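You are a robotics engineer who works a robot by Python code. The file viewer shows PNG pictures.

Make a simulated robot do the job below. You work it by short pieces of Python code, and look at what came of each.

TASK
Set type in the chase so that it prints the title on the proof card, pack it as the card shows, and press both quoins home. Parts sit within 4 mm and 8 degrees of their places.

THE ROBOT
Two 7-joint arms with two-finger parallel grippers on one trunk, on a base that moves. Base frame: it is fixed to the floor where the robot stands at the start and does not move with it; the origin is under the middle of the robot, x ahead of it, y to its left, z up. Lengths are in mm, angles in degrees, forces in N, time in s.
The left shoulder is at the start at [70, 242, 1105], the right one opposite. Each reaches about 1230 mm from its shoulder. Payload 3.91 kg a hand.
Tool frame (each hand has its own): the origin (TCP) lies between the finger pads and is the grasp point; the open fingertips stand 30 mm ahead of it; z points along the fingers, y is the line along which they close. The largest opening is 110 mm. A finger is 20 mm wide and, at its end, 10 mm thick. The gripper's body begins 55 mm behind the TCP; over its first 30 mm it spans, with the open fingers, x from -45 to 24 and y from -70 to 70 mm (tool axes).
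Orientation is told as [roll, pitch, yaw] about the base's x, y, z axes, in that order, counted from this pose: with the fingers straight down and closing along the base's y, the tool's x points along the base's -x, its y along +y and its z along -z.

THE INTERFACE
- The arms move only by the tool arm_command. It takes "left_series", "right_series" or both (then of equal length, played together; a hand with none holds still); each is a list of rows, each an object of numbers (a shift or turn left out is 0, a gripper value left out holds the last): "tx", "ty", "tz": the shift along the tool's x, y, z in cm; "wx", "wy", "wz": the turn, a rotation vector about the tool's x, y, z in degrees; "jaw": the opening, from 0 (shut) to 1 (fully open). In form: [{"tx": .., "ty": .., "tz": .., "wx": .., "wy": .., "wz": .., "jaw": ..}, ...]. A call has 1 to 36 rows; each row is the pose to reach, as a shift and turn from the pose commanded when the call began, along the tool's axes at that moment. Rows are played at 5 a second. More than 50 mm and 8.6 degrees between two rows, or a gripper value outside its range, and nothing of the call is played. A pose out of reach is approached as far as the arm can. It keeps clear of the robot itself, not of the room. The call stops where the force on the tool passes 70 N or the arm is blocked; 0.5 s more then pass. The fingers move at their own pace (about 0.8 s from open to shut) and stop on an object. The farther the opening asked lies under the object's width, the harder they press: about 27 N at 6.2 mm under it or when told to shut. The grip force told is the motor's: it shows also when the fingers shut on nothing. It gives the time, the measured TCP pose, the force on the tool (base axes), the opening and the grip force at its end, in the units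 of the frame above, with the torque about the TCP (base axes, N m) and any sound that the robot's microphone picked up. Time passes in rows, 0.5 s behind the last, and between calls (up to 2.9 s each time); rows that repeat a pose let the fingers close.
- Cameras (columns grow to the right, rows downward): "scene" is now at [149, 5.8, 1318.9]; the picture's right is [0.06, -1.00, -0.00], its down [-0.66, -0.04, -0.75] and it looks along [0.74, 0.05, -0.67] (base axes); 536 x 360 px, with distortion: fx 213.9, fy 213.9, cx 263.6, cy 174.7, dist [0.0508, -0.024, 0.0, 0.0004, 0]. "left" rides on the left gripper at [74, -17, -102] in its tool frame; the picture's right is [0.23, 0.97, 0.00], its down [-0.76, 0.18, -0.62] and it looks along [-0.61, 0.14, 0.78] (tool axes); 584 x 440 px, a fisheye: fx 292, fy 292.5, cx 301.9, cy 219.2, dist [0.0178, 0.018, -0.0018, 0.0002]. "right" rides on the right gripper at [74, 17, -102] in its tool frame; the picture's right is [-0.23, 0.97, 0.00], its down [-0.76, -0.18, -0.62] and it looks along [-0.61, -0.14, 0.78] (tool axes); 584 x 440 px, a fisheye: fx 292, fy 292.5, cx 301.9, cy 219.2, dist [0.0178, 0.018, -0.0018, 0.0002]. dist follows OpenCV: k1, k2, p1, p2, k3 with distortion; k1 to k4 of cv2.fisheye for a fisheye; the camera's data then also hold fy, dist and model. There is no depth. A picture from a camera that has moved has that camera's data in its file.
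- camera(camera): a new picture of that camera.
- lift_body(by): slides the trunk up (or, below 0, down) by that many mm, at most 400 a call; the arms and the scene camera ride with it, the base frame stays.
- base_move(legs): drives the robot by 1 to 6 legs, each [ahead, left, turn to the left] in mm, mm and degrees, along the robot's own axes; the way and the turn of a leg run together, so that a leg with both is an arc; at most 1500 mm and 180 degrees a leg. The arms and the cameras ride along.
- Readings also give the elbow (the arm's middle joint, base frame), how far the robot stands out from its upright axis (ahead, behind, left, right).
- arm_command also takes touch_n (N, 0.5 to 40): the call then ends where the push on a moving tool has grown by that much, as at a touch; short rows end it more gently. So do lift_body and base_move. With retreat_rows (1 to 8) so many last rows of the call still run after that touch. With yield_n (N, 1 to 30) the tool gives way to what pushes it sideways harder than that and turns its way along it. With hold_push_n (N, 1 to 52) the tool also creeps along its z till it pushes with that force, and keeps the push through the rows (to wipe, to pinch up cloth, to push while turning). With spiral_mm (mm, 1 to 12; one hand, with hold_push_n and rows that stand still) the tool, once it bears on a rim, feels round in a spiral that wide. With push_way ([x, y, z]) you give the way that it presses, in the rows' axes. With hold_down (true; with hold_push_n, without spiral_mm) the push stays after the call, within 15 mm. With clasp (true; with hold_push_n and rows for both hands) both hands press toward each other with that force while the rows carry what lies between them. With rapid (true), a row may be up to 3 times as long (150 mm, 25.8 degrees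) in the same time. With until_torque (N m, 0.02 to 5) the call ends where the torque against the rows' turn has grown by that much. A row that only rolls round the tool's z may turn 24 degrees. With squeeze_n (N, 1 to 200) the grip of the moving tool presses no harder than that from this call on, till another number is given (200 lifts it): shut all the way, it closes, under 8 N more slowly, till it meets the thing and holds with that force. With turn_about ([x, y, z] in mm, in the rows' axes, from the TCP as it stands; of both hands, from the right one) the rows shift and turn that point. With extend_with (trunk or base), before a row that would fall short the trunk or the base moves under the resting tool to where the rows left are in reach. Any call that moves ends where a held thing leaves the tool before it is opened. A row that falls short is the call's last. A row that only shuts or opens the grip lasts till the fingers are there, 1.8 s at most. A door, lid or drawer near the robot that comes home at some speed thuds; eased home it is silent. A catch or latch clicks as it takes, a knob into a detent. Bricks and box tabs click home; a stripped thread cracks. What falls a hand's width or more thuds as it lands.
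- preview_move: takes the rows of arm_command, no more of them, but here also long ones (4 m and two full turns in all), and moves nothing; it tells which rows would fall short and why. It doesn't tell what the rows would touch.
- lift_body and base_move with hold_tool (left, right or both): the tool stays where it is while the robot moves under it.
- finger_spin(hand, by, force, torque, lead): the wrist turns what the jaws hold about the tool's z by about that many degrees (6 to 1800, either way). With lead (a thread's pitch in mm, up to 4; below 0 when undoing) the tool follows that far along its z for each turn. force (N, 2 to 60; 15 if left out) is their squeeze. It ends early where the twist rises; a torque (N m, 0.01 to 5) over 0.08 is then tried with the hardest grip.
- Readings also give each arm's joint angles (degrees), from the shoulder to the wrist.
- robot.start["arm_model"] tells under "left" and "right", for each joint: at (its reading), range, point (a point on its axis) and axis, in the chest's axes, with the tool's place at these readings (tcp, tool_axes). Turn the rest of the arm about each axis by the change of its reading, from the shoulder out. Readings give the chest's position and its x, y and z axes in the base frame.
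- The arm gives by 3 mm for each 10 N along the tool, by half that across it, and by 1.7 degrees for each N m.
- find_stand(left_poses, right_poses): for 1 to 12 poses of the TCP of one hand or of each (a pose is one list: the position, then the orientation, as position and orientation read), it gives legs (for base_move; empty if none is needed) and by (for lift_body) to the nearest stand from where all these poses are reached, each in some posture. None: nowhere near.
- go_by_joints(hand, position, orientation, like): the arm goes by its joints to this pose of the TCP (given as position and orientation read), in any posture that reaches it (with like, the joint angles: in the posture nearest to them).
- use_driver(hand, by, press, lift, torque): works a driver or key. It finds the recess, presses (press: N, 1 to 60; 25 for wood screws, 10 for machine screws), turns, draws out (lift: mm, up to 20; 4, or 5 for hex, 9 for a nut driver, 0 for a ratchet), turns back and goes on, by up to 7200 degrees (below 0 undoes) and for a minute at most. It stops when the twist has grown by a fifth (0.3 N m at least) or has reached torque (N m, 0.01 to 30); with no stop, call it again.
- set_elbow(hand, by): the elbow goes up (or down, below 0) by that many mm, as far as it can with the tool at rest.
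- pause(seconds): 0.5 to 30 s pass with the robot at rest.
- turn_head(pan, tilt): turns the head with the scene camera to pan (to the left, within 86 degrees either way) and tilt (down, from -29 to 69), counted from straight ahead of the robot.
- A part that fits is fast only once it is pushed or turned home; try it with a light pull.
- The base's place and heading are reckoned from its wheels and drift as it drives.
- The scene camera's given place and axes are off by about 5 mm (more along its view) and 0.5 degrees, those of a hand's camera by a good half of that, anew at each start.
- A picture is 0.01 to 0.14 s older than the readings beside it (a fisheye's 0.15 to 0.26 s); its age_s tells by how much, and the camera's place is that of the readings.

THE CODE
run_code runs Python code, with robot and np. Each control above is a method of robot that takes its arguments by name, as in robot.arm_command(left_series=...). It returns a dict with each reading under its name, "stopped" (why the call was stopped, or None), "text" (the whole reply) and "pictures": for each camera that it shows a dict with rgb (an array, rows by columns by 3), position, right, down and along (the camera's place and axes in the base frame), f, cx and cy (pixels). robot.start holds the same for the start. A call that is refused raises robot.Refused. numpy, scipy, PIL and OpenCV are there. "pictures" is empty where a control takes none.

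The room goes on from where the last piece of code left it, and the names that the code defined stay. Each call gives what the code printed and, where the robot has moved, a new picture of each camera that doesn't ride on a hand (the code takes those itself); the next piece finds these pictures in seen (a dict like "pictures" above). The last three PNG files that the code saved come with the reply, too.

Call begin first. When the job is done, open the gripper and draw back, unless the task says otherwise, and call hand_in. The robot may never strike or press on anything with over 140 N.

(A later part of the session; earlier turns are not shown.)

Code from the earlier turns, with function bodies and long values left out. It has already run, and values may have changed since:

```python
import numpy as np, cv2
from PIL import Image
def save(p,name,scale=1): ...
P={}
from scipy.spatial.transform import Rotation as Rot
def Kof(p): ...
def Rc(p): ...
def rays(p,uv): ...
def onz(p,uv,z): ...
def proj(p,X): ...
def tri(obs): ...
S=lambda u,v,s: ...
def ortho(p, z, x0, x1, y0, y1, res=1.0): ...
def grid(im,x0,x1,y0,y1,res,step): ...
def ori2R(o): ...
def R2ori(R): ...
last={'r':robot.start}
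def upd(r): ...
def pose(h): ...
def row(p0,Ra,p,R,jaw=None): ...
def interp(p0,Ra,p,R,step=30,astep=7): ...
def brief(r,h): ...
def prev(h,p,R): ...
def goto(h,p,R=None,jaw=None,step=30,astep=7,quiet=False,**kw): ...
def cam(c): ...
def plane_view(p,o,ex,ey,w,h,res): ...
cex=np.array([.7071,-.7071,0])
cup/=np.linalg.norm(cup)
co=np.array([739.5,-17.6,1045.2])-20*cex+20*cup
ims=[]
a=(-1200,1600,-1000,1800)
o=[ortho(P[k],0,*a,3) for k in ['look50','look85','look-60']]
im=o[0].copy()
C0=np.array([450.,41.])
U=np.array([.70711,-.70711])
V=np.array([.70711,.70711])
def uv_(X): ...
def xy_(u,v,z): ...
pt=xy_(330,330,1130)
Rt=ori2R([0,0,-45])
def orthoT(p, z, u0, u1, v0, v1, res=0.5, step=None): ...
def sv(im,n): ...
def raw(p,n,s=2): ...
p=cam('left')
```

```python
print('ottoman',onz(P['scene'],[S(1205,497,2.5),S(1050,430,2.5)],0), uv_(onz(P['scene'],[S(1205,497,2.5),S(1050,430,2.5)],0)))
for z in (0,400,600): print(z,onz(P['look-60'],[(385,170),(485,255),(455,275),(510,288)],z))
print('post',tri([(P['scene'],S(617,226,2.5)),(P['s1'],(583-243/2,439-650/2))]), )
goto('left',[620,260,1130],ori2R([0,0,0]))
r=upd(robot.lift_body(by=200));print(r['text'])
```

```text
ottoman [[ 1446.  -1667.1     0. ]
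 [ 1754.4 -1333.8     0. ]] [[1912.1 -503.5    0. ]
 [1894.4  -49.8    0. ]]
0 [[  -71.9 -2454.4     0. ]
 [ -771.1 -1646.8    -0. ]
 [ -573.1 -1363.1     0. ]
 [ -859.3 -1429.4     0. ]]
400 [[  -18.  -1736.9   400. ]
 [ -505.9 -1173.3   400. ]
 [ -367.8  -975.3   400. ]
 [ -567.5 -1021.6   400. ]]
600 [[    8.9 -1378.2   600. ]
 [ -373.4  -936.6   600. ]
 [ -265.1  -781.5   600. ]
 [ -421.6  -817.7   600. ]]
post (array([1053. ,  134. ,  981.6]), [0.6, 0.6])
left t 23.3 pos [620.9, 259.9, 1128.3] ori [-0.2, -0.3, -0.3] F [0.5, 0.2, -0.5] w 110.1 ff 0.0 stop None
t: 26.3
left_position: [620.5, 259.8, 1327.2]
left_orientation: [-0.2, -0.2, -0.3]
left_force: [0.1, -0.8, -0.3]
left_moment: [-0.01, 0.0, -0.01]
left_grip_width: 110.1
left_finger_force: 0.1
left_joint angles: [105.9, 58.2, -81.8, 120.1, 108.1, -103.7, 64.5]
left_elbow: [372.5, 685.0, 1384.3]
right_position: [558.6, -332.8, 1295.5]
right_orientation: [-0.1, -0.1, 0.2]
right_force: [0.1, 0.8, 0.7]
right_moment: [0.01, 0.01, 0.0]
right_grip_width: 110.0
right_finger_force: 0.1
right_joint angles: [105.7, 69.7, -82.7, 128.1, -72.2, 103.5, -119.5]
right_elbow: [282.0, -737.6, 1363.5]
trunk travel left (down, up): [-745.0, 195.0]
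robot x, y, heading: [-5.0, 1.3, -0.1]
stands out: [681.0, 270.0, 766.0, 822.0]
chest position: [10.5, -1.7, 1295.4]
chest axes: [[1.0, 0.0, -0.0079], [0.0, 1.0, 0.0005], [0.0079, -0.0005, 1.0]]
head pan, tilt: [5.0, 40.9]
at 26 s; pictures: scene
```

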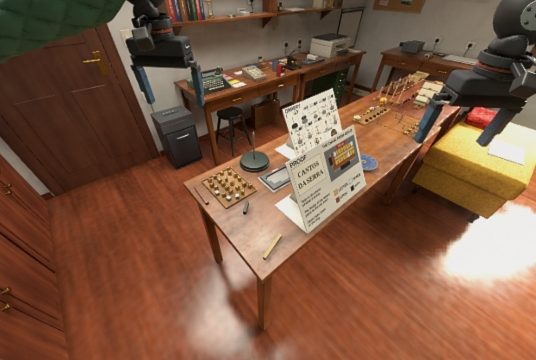

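```python
def base_to(pts):
    # pts: list of (x,y,heading) world
    x,y,hd=last['r']['robot x, y, heading']; legs=[]
    for X,Y,H in pts:
        c,s=np.cos(np.radians(hd)),np.sin(np.radians(hd))
        dx,dy=X-x,Y-y
        if abs(dx)+abs(dy)>1: legs.append([float(c*dx+s*dy),float(-s*dx+c*dy),0.])
        if abs(H-hd)>0.5: legs.append([0.,0.,float(H-hd)]); hd=H
        x,y=X,Y
    r=upd(robot.base_move(legs=legs)); print(legs,r['stopped'],r['robot x, y, heading'],r['t']); return r
a=xy_(-250,-490,0);b=xy_(400,-490,0)
base_to([(a[0],a[1],0),(b[0],b[1],0)])
upd(robot.turn_head(pan=15,tilt=45))
p=cam('scene');P['sc2']=p;save(p,'a.png',2.5)
print(uv_(pose('right')[0]),uv_(pose('left')[0]))
```

```text
[[-68.03439217430042, -130.12534054669558, 0.0], [460.42299039812747, -458.81860951507394, 0.0]] None [388.5, -589.5, -0.2] 32.0
[1034.6 -333.1 1296.5] [ 661.   131.1 1328.3]
at 33 s; pictures: scene, a.png
```

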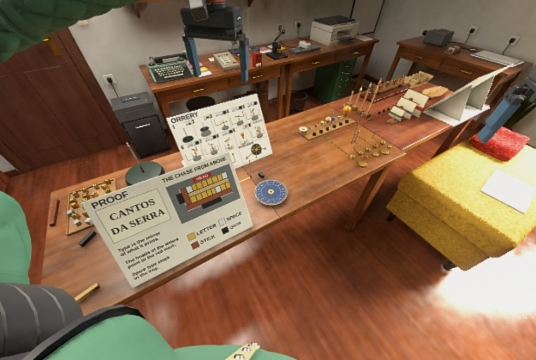

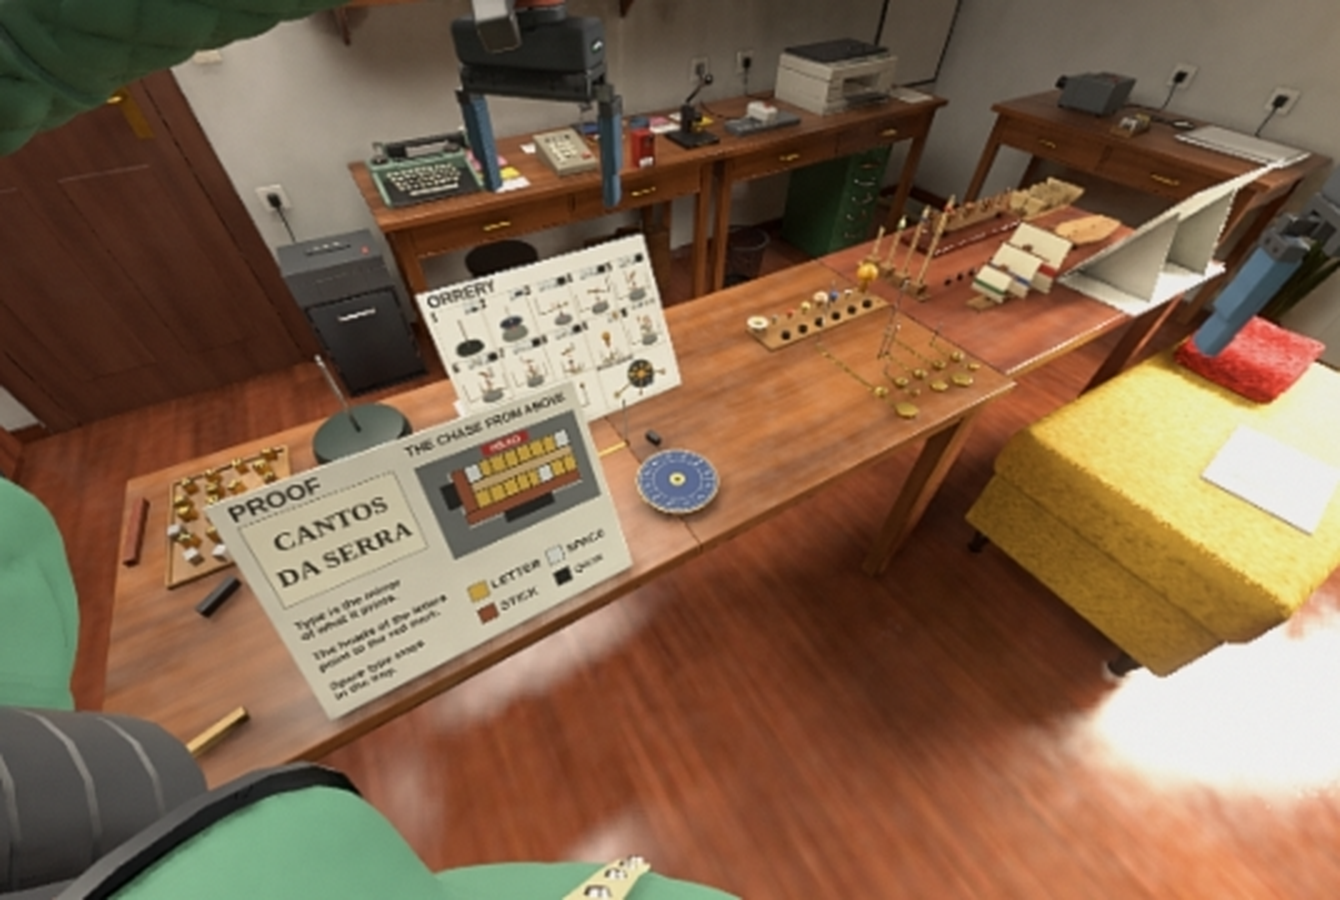

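```python
print(uv_(onz(P['sc2'],S(653,437,2.5),790)))
pt=xy_(850,215,1130);Rt=ori2R([0,0,35])
print(prev('right',pt,Rt))
print(robot.find_stand(right_poses=[list(xy_(840,230,810))+[0,0,45]])['text'][:400])
```

```text
[833.8 241.3 790. ]
every row is in reach
legs: [[75.0, 75.0, 0.0]]
by: 0.0
at 33 s; pictures: scene
```

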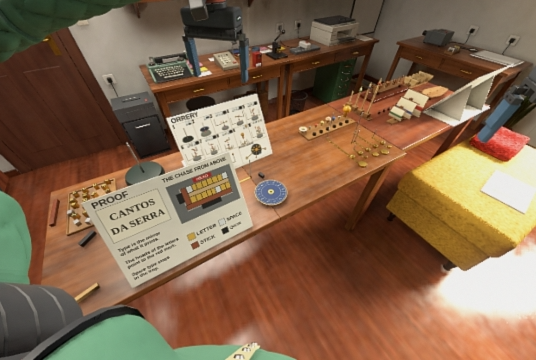

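```python
upd(robot.lift_body(by=-80))
goto('right',pt,Rt)
p=cam('right');P['q1']=p;raw(p,'a.png')
print(last['r']['right_joint angles'],uv_(last['r']['right_elbow']),uv_(last['r']['left_elbow']),uv_(last['r']['left_position']))
goto('right',xy_(850,225,960),Rt)
p=cam('right');P['q2']=p;raw(p,'b.png')
sv(orthoT(p,790,700,950,120,340,0.25,50),'c.png')
```

```text
right t 39.8 pos [1201.0, -406.5, 1130.4] ori [0.1, -0.1, 34.9] F [0.4, 0.2, 0.3] w 110.0 ff 0.0 stop None
[97.2, 7.6, -87.8, 78.8, -84.0, 93.9, -143.6] [1028.7 -259.9 1287.5] [ 190.7  258.  1312.2] [ 660.3  132.9 1247.9]
right t 42.1 pos [1212.0, -403.2, 958.3] ori [0.1, 0.1, 35.1] F [-0.1, 0.0, 0.0] w 110.0 ff 0.0 stop None
at 42 s; pictures: scene, a.png, b.png, c.png
```

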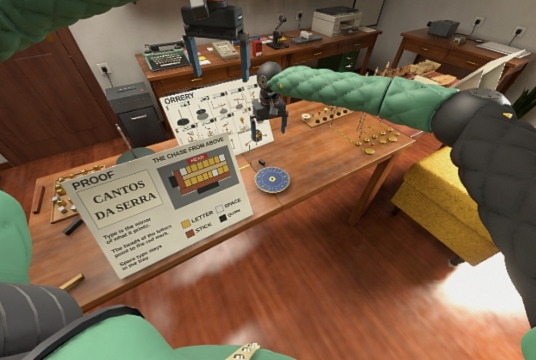

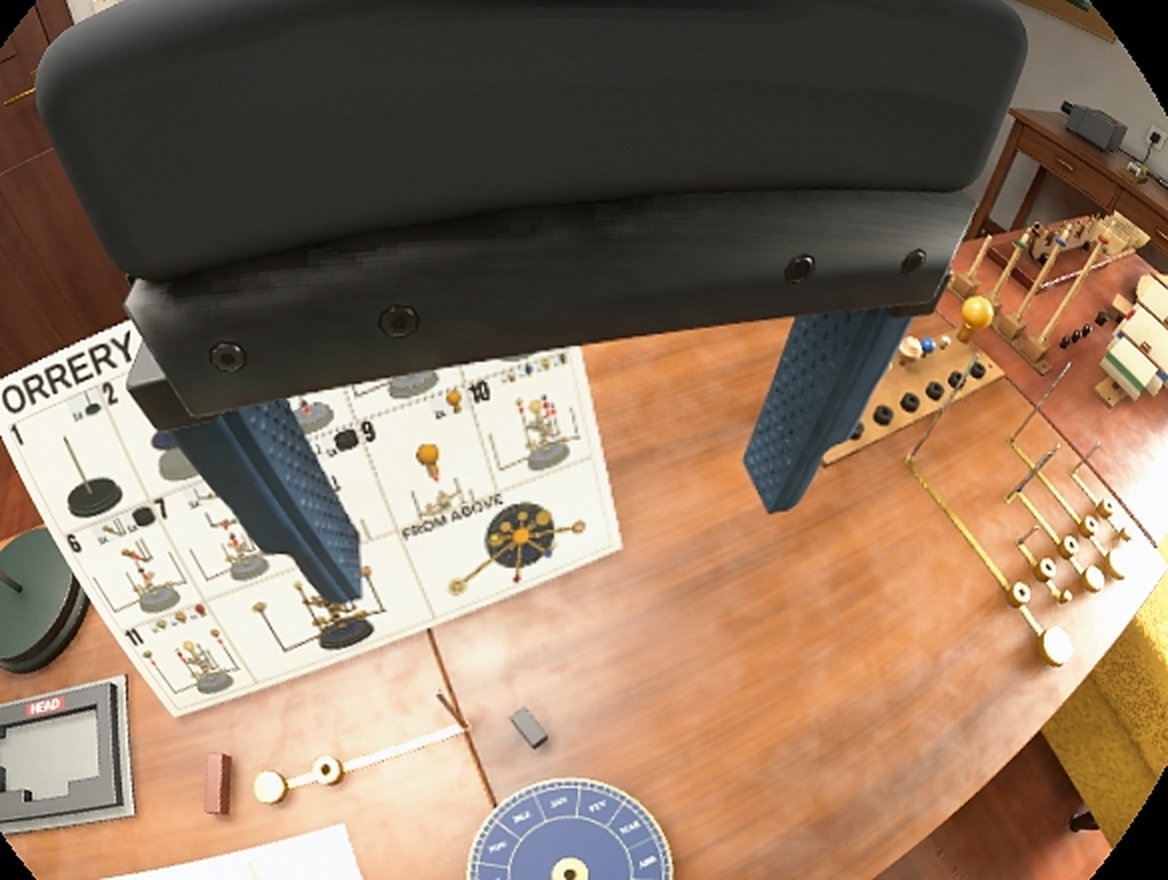

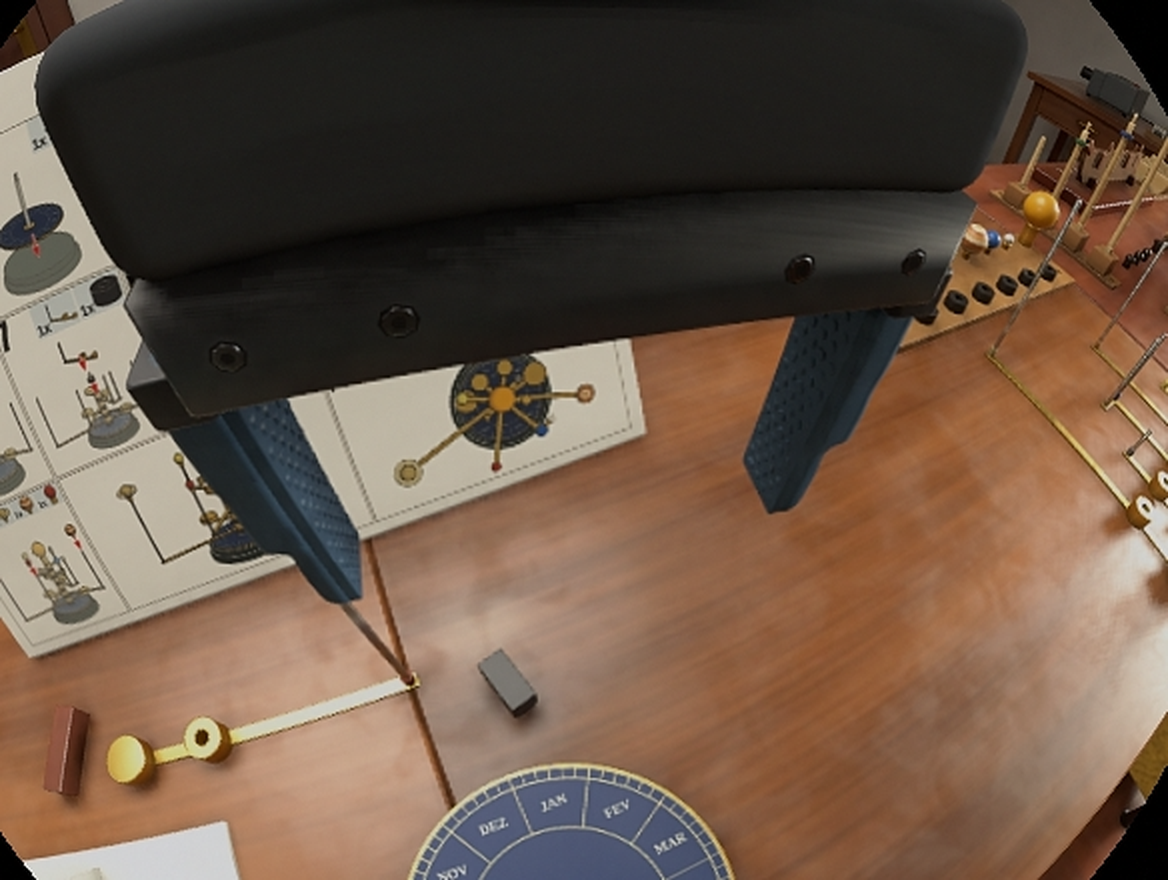

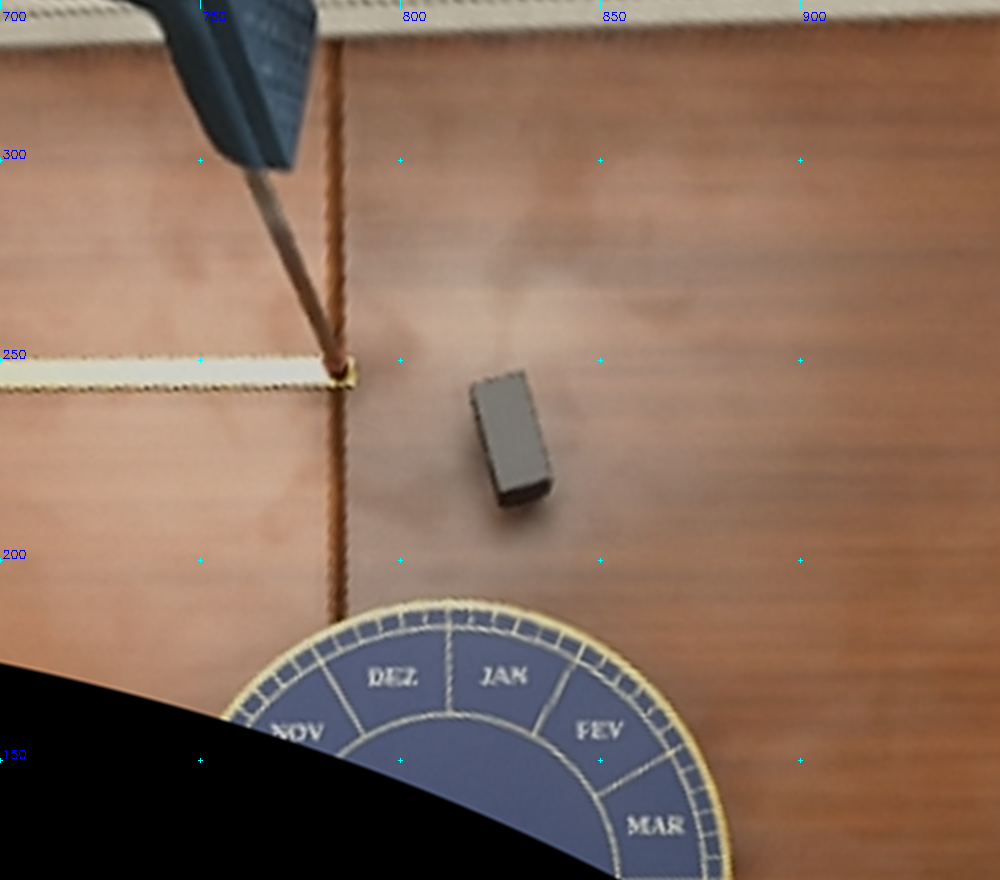

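```python
RR=lambda u,v,s=2:(583-((u+.5)/s-.5),439-((v+.5)/s-.5))
X,e=tri([(P['sc2'],S(625,402,2.5)),(P['q1'],RR(438,693))]);print(uv_(X),e)
d=rays(P['q1'],RR(438,693))[0];o=P['q1']['position']
for z in (830,850,870,890): print(uv_(onz(P['q1'],RR(438,693),z)))
goto('right',xy_(900,235,940),ori2R([0,0,10]),jaw=0.4)
p=cam('right');P['q3']=p;raw(p,'b.png')
def crop(p,X,hw=40,s=8,rot=True):
    c=proj(p,X)[0]
    M=np.array([[s,0,-(c[0]-hw)*s],[0,s,-(c[1]-hw)*s]],float)
    im=cv2.warpAffine(p['rgb'],M,(2*hw*s,2*hw*s),flags=cv2.INTER_CUBIC)
    return im[::-1,::-1].copy() if rot else im
sv(np.hstack([crop(P[k],xy_(827,231,790),30,8) for k in ('q2','q3')]),'c.png')
```

```text
[783.9 250.  894.1] [0.8, 0.8]
[776.6 270.5 830. ]
[778.6 264.2 850. ]
[780.7 258.  870. ]
[782.8 251.8 890. ]
right t 43.4 pos [1251.7, -429.3, 941.2] ori [0.1, 0.1, 10.1] F [0.4, 0.7, -1.4] w 44.3 ff 0.1 stop None
at 43 s; pictures: scene, b.png, c.png
```

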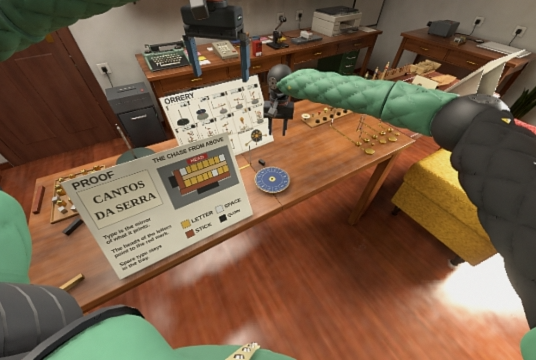

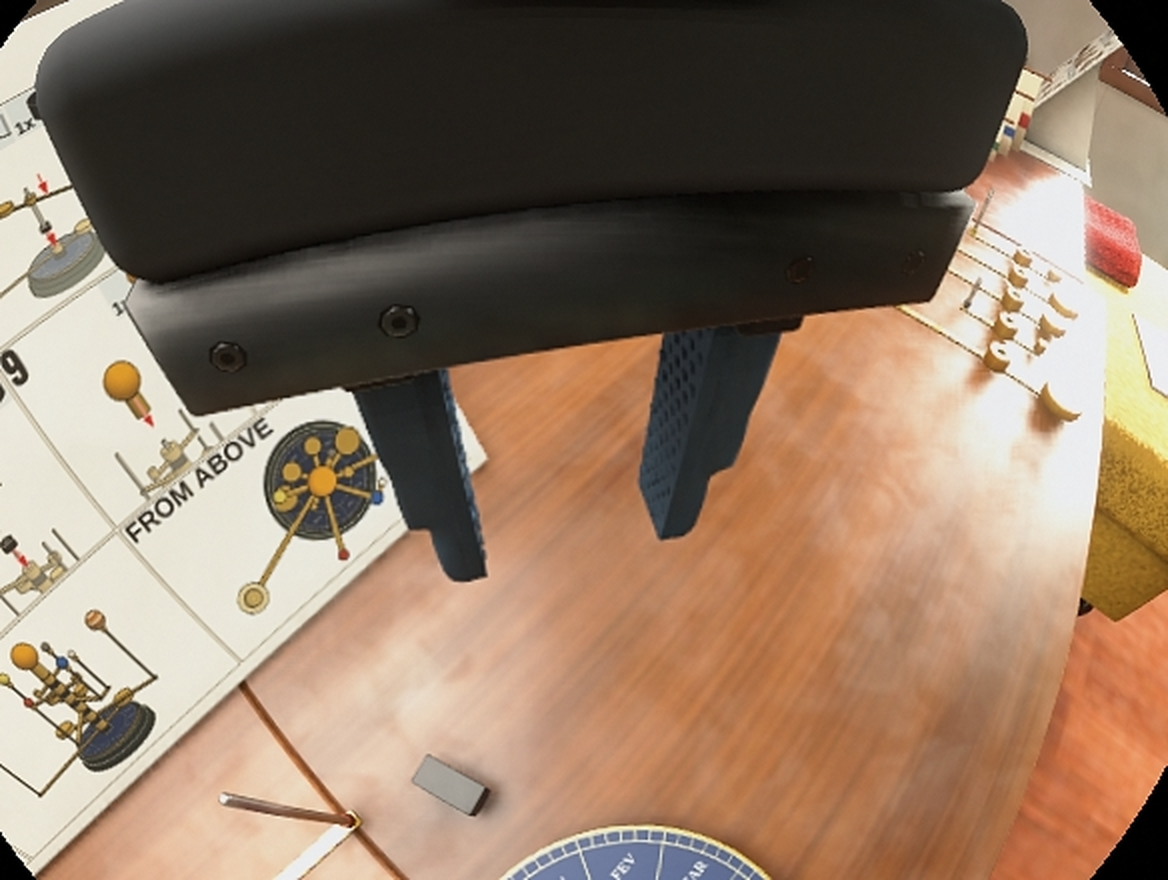

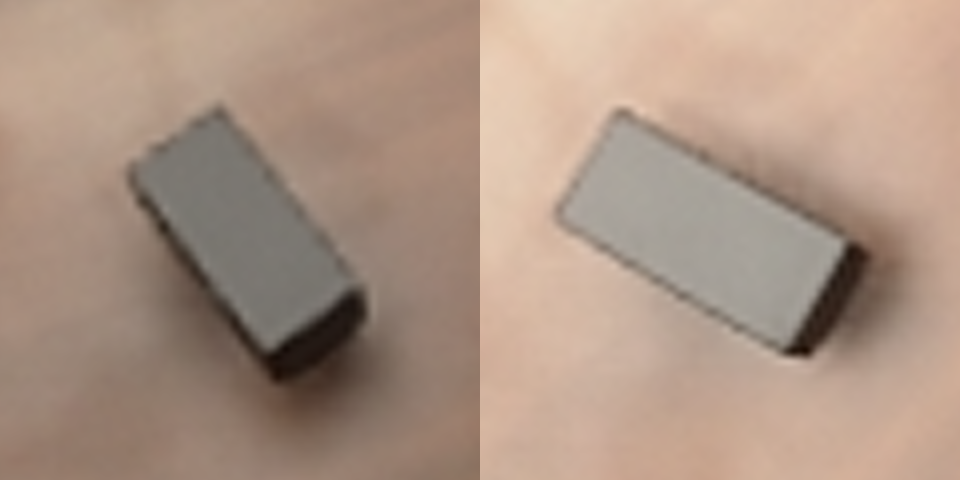

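```python
def uncrop(p,X,pt,hw=30,s=8,off=0):
    c=proj(p,X)[0]; n=2*hw*s
    x=n-1-(pt[0]-off); y=n-1-pt[1]
    return (x/s+c[0]-hw,y/s+c[1]-hw)
Xq=xy_(827,231,790)
for a,b in [((218,104),(619,106)),((126,169),(555,215)),((264,355),(784,351)),((358,287),(849,239)),((281,381),(806,356)),((368,316),(868,254))]:
    X,e=tri([(P['q2'],uncrop(P['q2'],Xq,a)),(P['q3'],uncrop(P['q3'],Xq,b,off=480))]);print(uv_(X),e)
Rt=ori2R([0,0,-31])
goto('right',xy_(960,200,900),Rt,jaw=0.0)
print(prev('right',xy_(960,200,805),Rt))
print(last['r']['right_joint angles'])
p=cam('right');P['q4']=p;raw(p,'b.png')
```

```text
[830.  247.9 790.6] [0.8, 0.8]
[817.1 243.6 792.5] [0.8, 0.8]
[824.1 217.4 790.5] [0.8, 0.8]
[837.1 221.2 788.8] [0.7, 0.7]
[824.6 216.9 777.3] [1.1, 1.1]
[837.3 220.  778.6] [0.9, 0.9]
right t 44.9 pos [1269.7, -497.8, 899.5] ori [-0.2, 0.0, -31.1] F [0.2, -0.1, 0.1] w 0.0 ff 20.6 stop None
every row is in reach
[84.4, 12.3, -95.2, 73.6, -93.9, 82.2, -87.4]
at 45 s; pictures: scene, b.png
```

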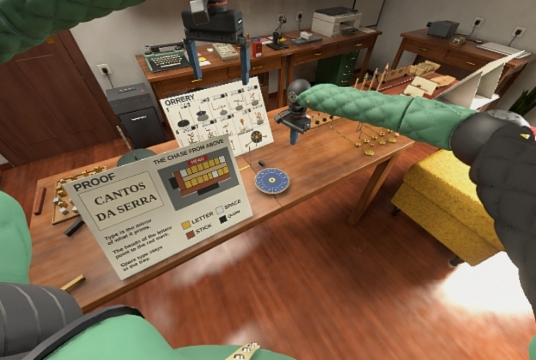

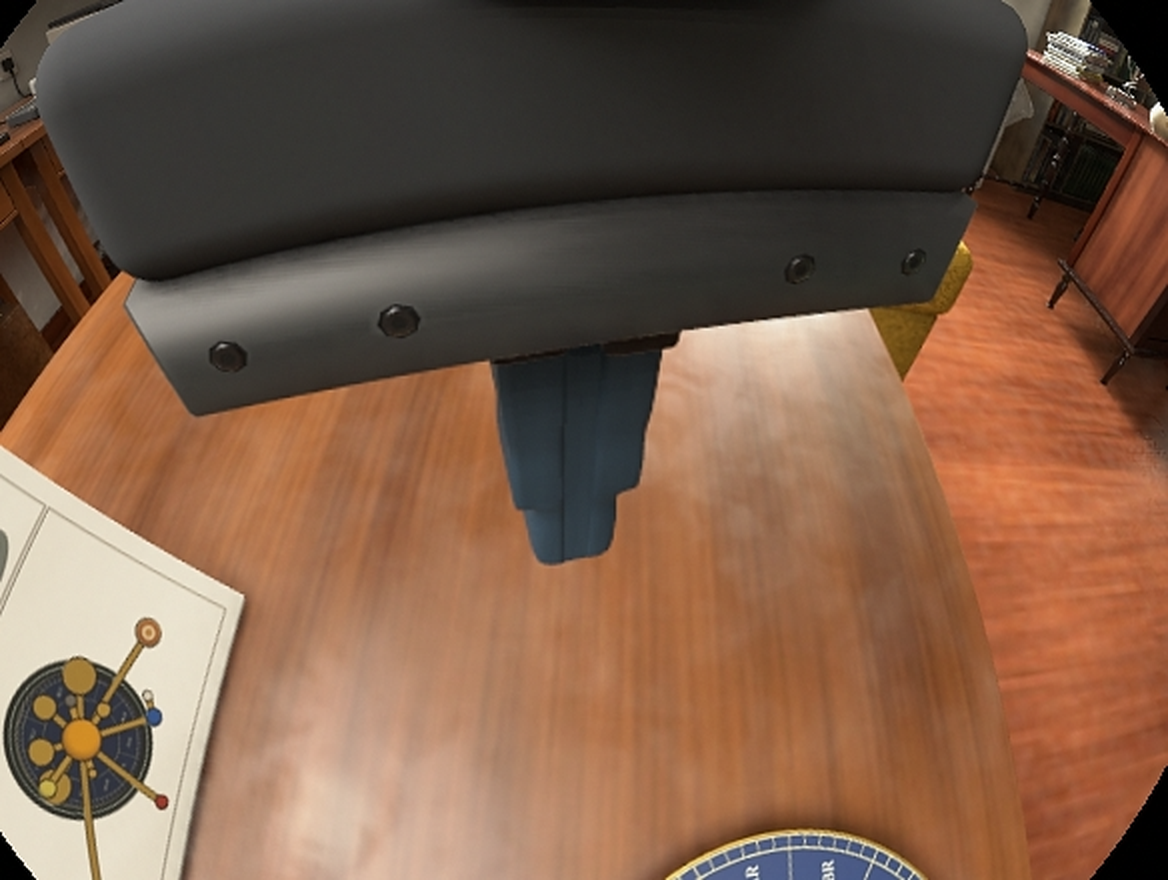

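```python
goto('right',xy_(960,200,830),Rt)
P['q5']=cam('right')
p0,Ra=pose('right')
r=goto('right',p0-[0,0,35],Rt,step=2,touch_n=3)
print(r['text'])
r=upd(robot.pause(seconds=0.5));brief(r,'right')
p=cam('right');P['q6']=p;raw(p,'b.png')
goto('right',xy_(960,200,860),Rt)
```

```text
right t 46.1 pos [1268.1, -494.3, 829.1] ori [-0.1, -0.3, -31.0] F [0.1, 0.0, -0.4] w 0.0 ff 20.0 stop None
right t 49.0 pos [1271.5, -494.5, 809.9] ori [-0.1, -0.3, -31.0] F [1.0, -0.6, 0.5] w 0.0 ff 20.4 stop stopped in row 12 (right hand): the force on the tool changed by as much as was asked; the commanded pose now lies on the row's line, as far along as the tool got
t: 49.0
left_position: [1011.2, -332.0, 1247.8]
left_orientation: [-0.3, -0.1, -0.7]
left_force: [-0.1, -0.1, 0.3]
left_moment: [0.02, -0.02, 0.0]
left_grip_width: 110.1
left_finger_force: 0.1
left_joint angles: [105.6, 58.2, -81.8, 120.8, 107.9, -103.5, 65.0]
left_elbow: [766.1, 89.7, 1311.8]
right_position: [1271.5, -494.5, 809.9]
right_orientation: [-0.1, -0.3, -31.0]
right_force: [1.0, -0.6, 0.5]
right_moment: [0.01, -0.01, 0.0]
right_grip_width: 0.0
right_finger_force: 20.4
right_joint angles: [79.5, 10.6, -97.5, 69.6, -97.2, 77.2, -88.9]
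right_elbow: [983.6, -896.7, 1121.0]
right joints allow a turn about the tool's z of: [260.0, -80.0]
trunk travel left (down, up): [-669.0, 271.0]
robot x, y, heading: [388.2, -589.3, -0.2]
stands out: [942.0, 270.0, 771.0, 391.0]
chest position: [399.9, -587.0, 1223.6]
chest axes: [[0.9999, -0.0066, -0.0105], [0.0066, 1.0, -0.0031], [0.0105, 0.0031, 0.9999]]
head pan, tilt: [15.0, 45.1]
stopped in row 12 (right hand): the force on the tool changed by as much as was asked; the commanded pose now lies on the row's line, as far along as the tool got
right t 49.5 pos [1271.5, -494.5, 810.1] ori [-0.1, -0.3, -31.0] F [0.4, 0.1, 0.0] w 0.0 ff 20.1 stop None
right t 50.4 pos [1271.1, -497.5, 859.5] ori [0.3, 0.0, -31.0] F [-0.2, -0.4, 0.6] w 0.0 ff 20.5 stop None
at 50 s; pictures: scene, b.png
```

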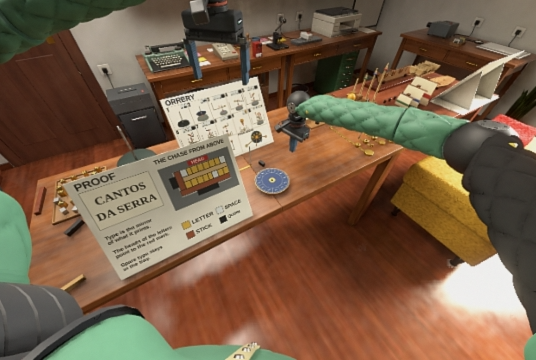

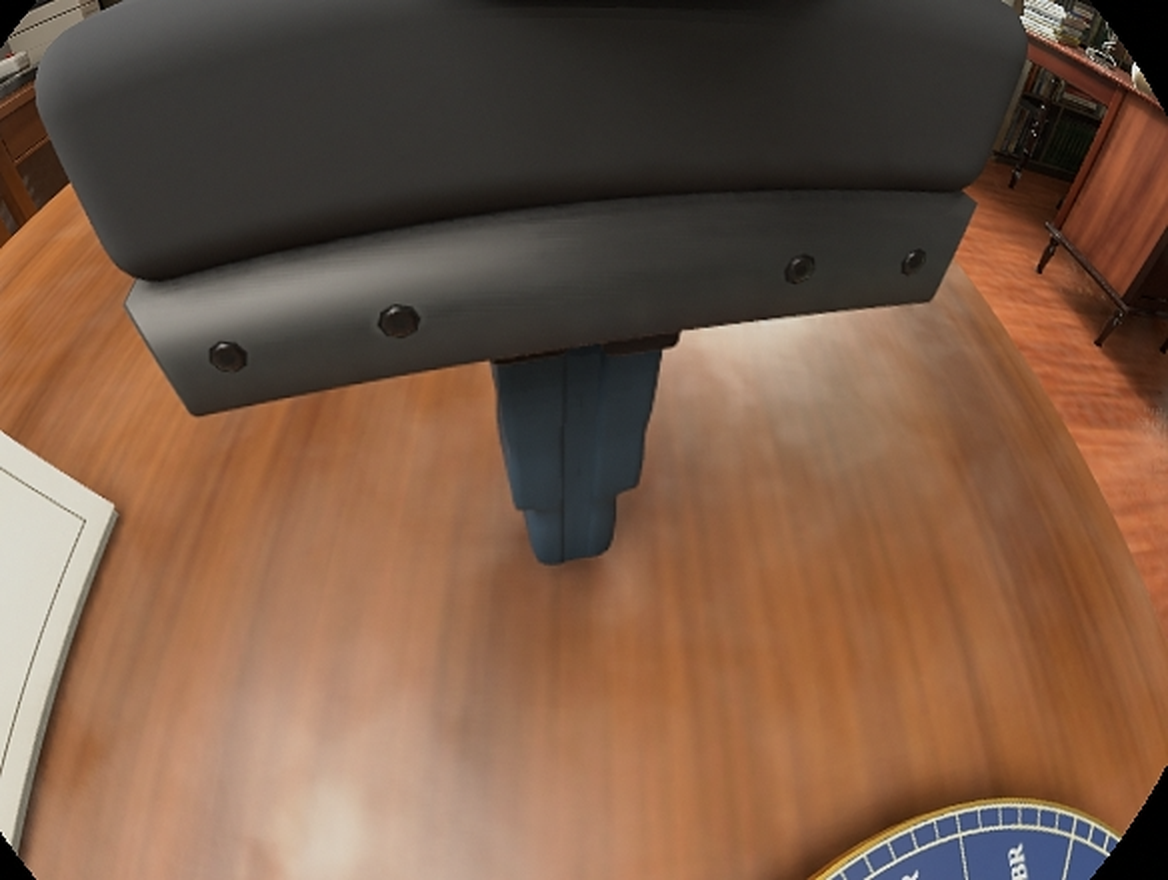

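```python
def Ryaw(y,tilt=0): return ori2R([0,0,y])@Rot.from_euler('y',tilt,degrees=True).as_matrix()
def tip(h='right'):
    p,R=pose(h); return p+30*R[:,2]
def gotip(t,R,h='right',**kw): return goto(h,np.array(t,float)-30*R[:,2],R,**kw)
Rq=Ryaw(-30,8);print(uv_(np.r_[C0,0]+100*Rq[:,2]),uv_(np.r_[C0,0]+100*Rq[:,0]))
gotip(xy_(900,245,880),Rq,jaw=0.42)
gotip(xy_(829,233,850),Rq,step=15)
p=cam('right');P['q7']=p;raw(p,'b.png')
sv(orthoT(p,792,760,900,170,300,0.15,10),'c.png')
```

```text
[-13.4  -3.6 -99. ] [-95.7 -25.6  13.9]
right t 52.0 pos [1261.2, -422.0, 909.5] ori [-0.1, 8.4, -30.1] F [0.6, 0.2, 0.3] w 45.8 ff 0.1 stop None
right t 53.6 pos [1206.1, -383.0, 880.2] ori [0.2, 7.9, -30.0] F [1.5, 0.8, 0.3] w 45.8 ff 0.1 stop None
at 54 s; pictures: scene, b.png, c.png
```

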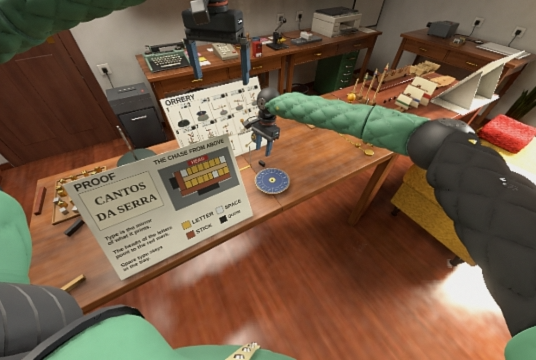

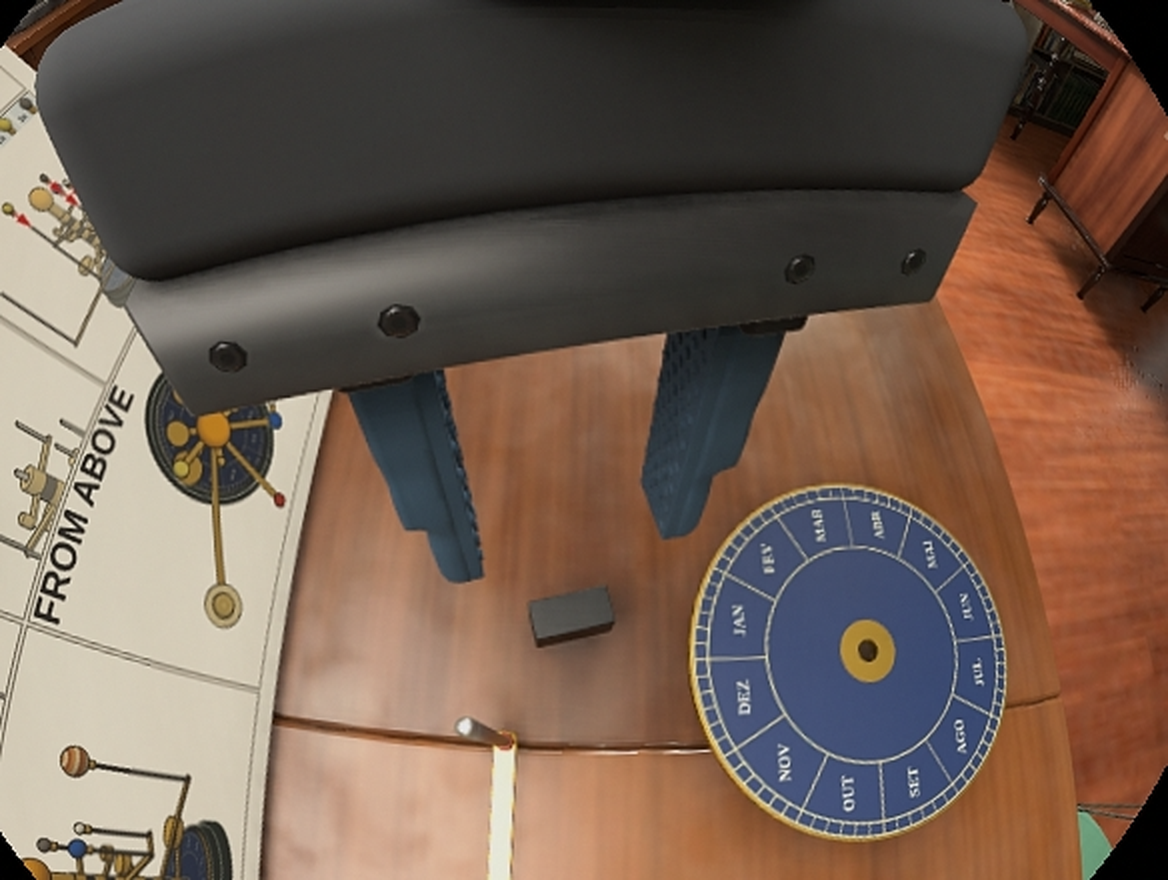

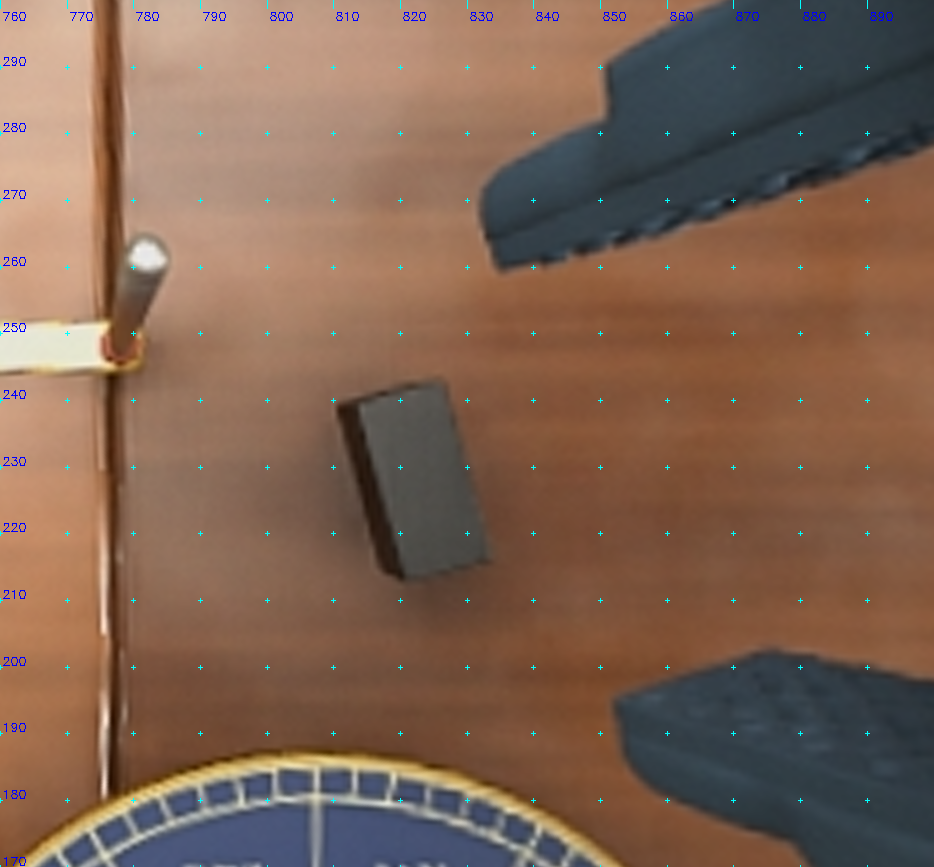

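```python
p=P['q7'];p0,Ra=pose('right')
for sy in (1,-1):
    for sx in (10,-10):
        q=proj(p,p0+Ra@np.array([sx,sy*22.9,30]))[0]; print(sy,sx,((583-q[0])*2+.5,(439-q[1])*2+.5))
print(Ra.T@(p['position']-p0), (Ra.T@Rc(p)).round(4).tolist())
for z in (789,792,795):
    print(z,uv_(onz(p,[RR(530,602),RR(607,587),RR(613,619),RR(535,636)],z)))
```

```text
1 10 (np.float64(477.42245051649024), np.float64(581.1799181956549))
1 -10 (np.float64(466.10165032837233), np.float64(513.8946218525857))
-1 10 (np.float64(654.6188628854206), np.float64(544.2516042253135))
-1 -10 (np.float64(632.0212506357574), np.float64(481.83105708246063))
[  73.6   16.4 -101.5] [[-0.2276, -0.7614, -0.607], [0.9737, -0.1767, -0.1436], [0.0021, -0.6238, 0.7816]]
789 [[827.2 242.4 789. ]
 [833.9 215.3 789. ]
 [822.1 213.  789. ]
 [815.  240.1 789. ]]
792 [[826.4 242.3 792. ]
 [833.  215.5 792. ]
 [821.4 213.4 792. ]
 [814.4 240.  792. ]]
795 [[825.6 242.2 795. ]
 [832.1 215.8 795. ]
 [820.7 213.7 795. ]
 [813.7 239.9 795. ]]
at 54 s; pictures: none, as the robot has not moved
```

```python
gotip(xy_(825,230,805),Rq,step=10,touch_n=4)
gotip(xy_(825,230,784),Rq,step=4,touch_n=4)
p=cam('right');raw(p,'a.png')
def jaw(j,h='right',n=1,quiet=False,**kw):
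    r=upd(robot.arm_command(**{h+'_series':[{'jaw':float(j)}]*n},**kw))
    if not quiet: brief(r,h)
    return r
jaw(0,squeeze_n=15,n=2)
p=cam('right');P['q8']=p;raw(p,'b.png')
```

```text
right t 55.9 pos [1198.0, -384.4, 832.9] ori [0.1, 8.0, -30.0] F [0.7, -0.2, 0.2] w 45.8 ff 0.1 stop None
right t 57.4 pos [1200.7, -379.3, 815.5] ori [-0.4, 8.0, -30.1] F [0.1, 0.8, 0.3] w 45.8 ff 0.0 stop None
right t 59.8 pos [1200.5, -379.5, 815.7] ori [-0.3, 8.3, -30.1] F [-1.0, 0.4, 0.9] w 0.0 ff 7.7 stop None
at 60 s; pictures: scene, a.png, b.png
```

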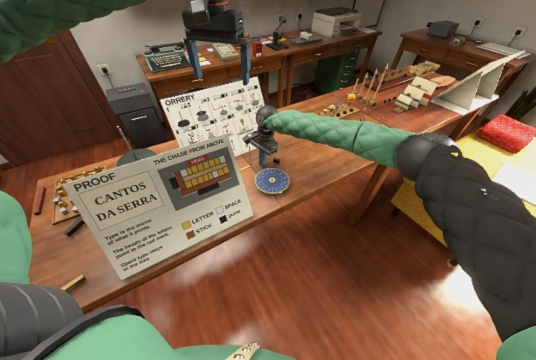

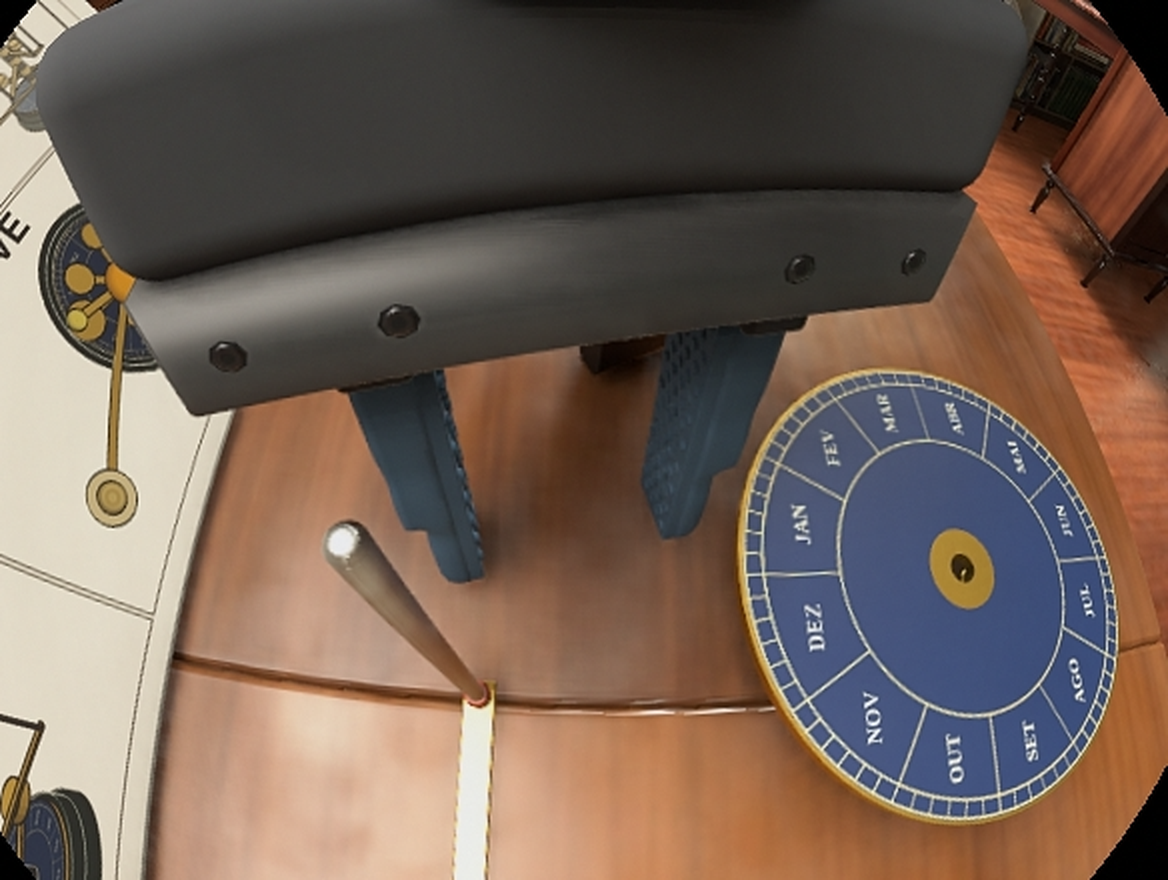

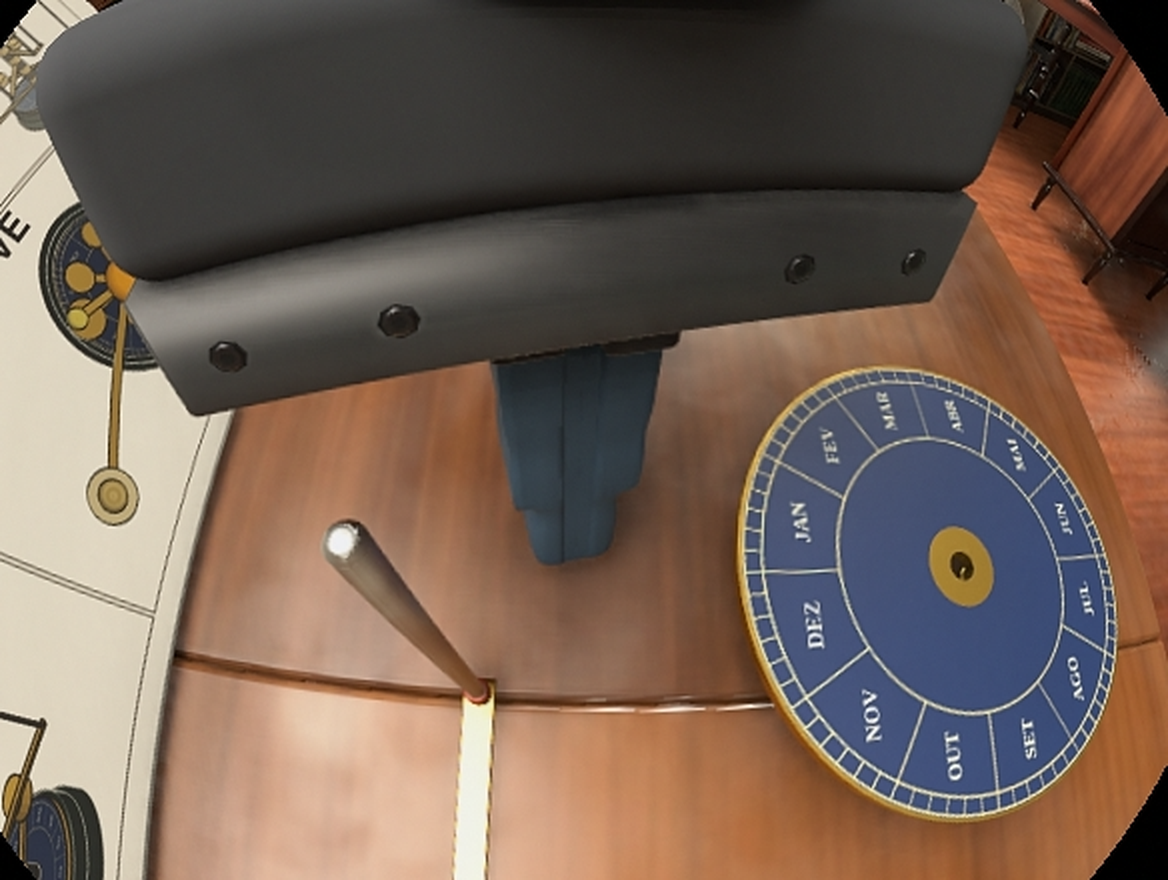

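```python
print(last['r']['text'])
gotip(xy_(835,232,850),Rq,step=15,jaw=0.5)
gotip(xy_(890,245,860),Rq,step=15)
p=cam('right');P['q9']=p;raw(p,'a.png')
sv(orthoT(p,792,820,980,170,320,0.15,10),'c.png')
```

```text
t: 59.8
left_position: [1011.0, -331.9, 1247.9]
left_orientation: [-0.3, -0.2, -0.7]
left_force: [-0.2, 0.2, -0.3]
left_mean force: [-0.07, -0.16, -0.01]
left_moment: [0.0, 0.01, -0.01]
left_grip_width: 110.1
left_finger_force: 0.0
left_joint angles: [105.6, 58.1, -81.8, 120.8, 107.9, -103.5, 65.1]
left_elbow: [765.3, 93.0, 1313.4]
right_position: [1200.5, -379.5, 815.7]
right_orientation: [-0.3, 8.3, -30.1]
right_force: [-1.0, 0.4, 0.9]
right_mean force: [0.16, -0.06, -0.09]
right_moment: [0.0, -0.01, -0.03]
right_grip_width: 0.0
right_finger_force: 7.7
right_joint angles: [77.5, 3.4, -95.0, 68.9, -91.7, 79.3, -84.9]
right_elbow: [984.1, -834.0, 1102.7]
right joints allow a turn about the tool's z of: [260.0, -80.0]
trunk travel left (down, up): [-669.0, 271.0]
robot x, y, heading: [388.2, -589.3, -0.2]
stands out: [898.0, 270.0, 772.0, 319.0]
chest position: [401.9, -585.4, 1222.5]
chest axes: [[0.9999, -0.0066, -0.0102], [0.0066, 1.0, -0.0038], [0.0103, 0.0038, 0.9999]]
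head pan, tilt: [15.0, 45.1]
right t 61.3 pos [1207.1, -388.2, 880.1] ori [0.0, 8.0, -30.2] F [0.3, -0.4, 0.0] w 54.5 ff 0.0 stop None
right t 62.7 pos [1255.5, -417.5, 889.1] ori [0.2, 7.8, -29.4] F [0.3, 0.4, -0.9] w 54.5 ff 0.1 stop None
at 63 s; pictures: scene, a.png, c.png
```

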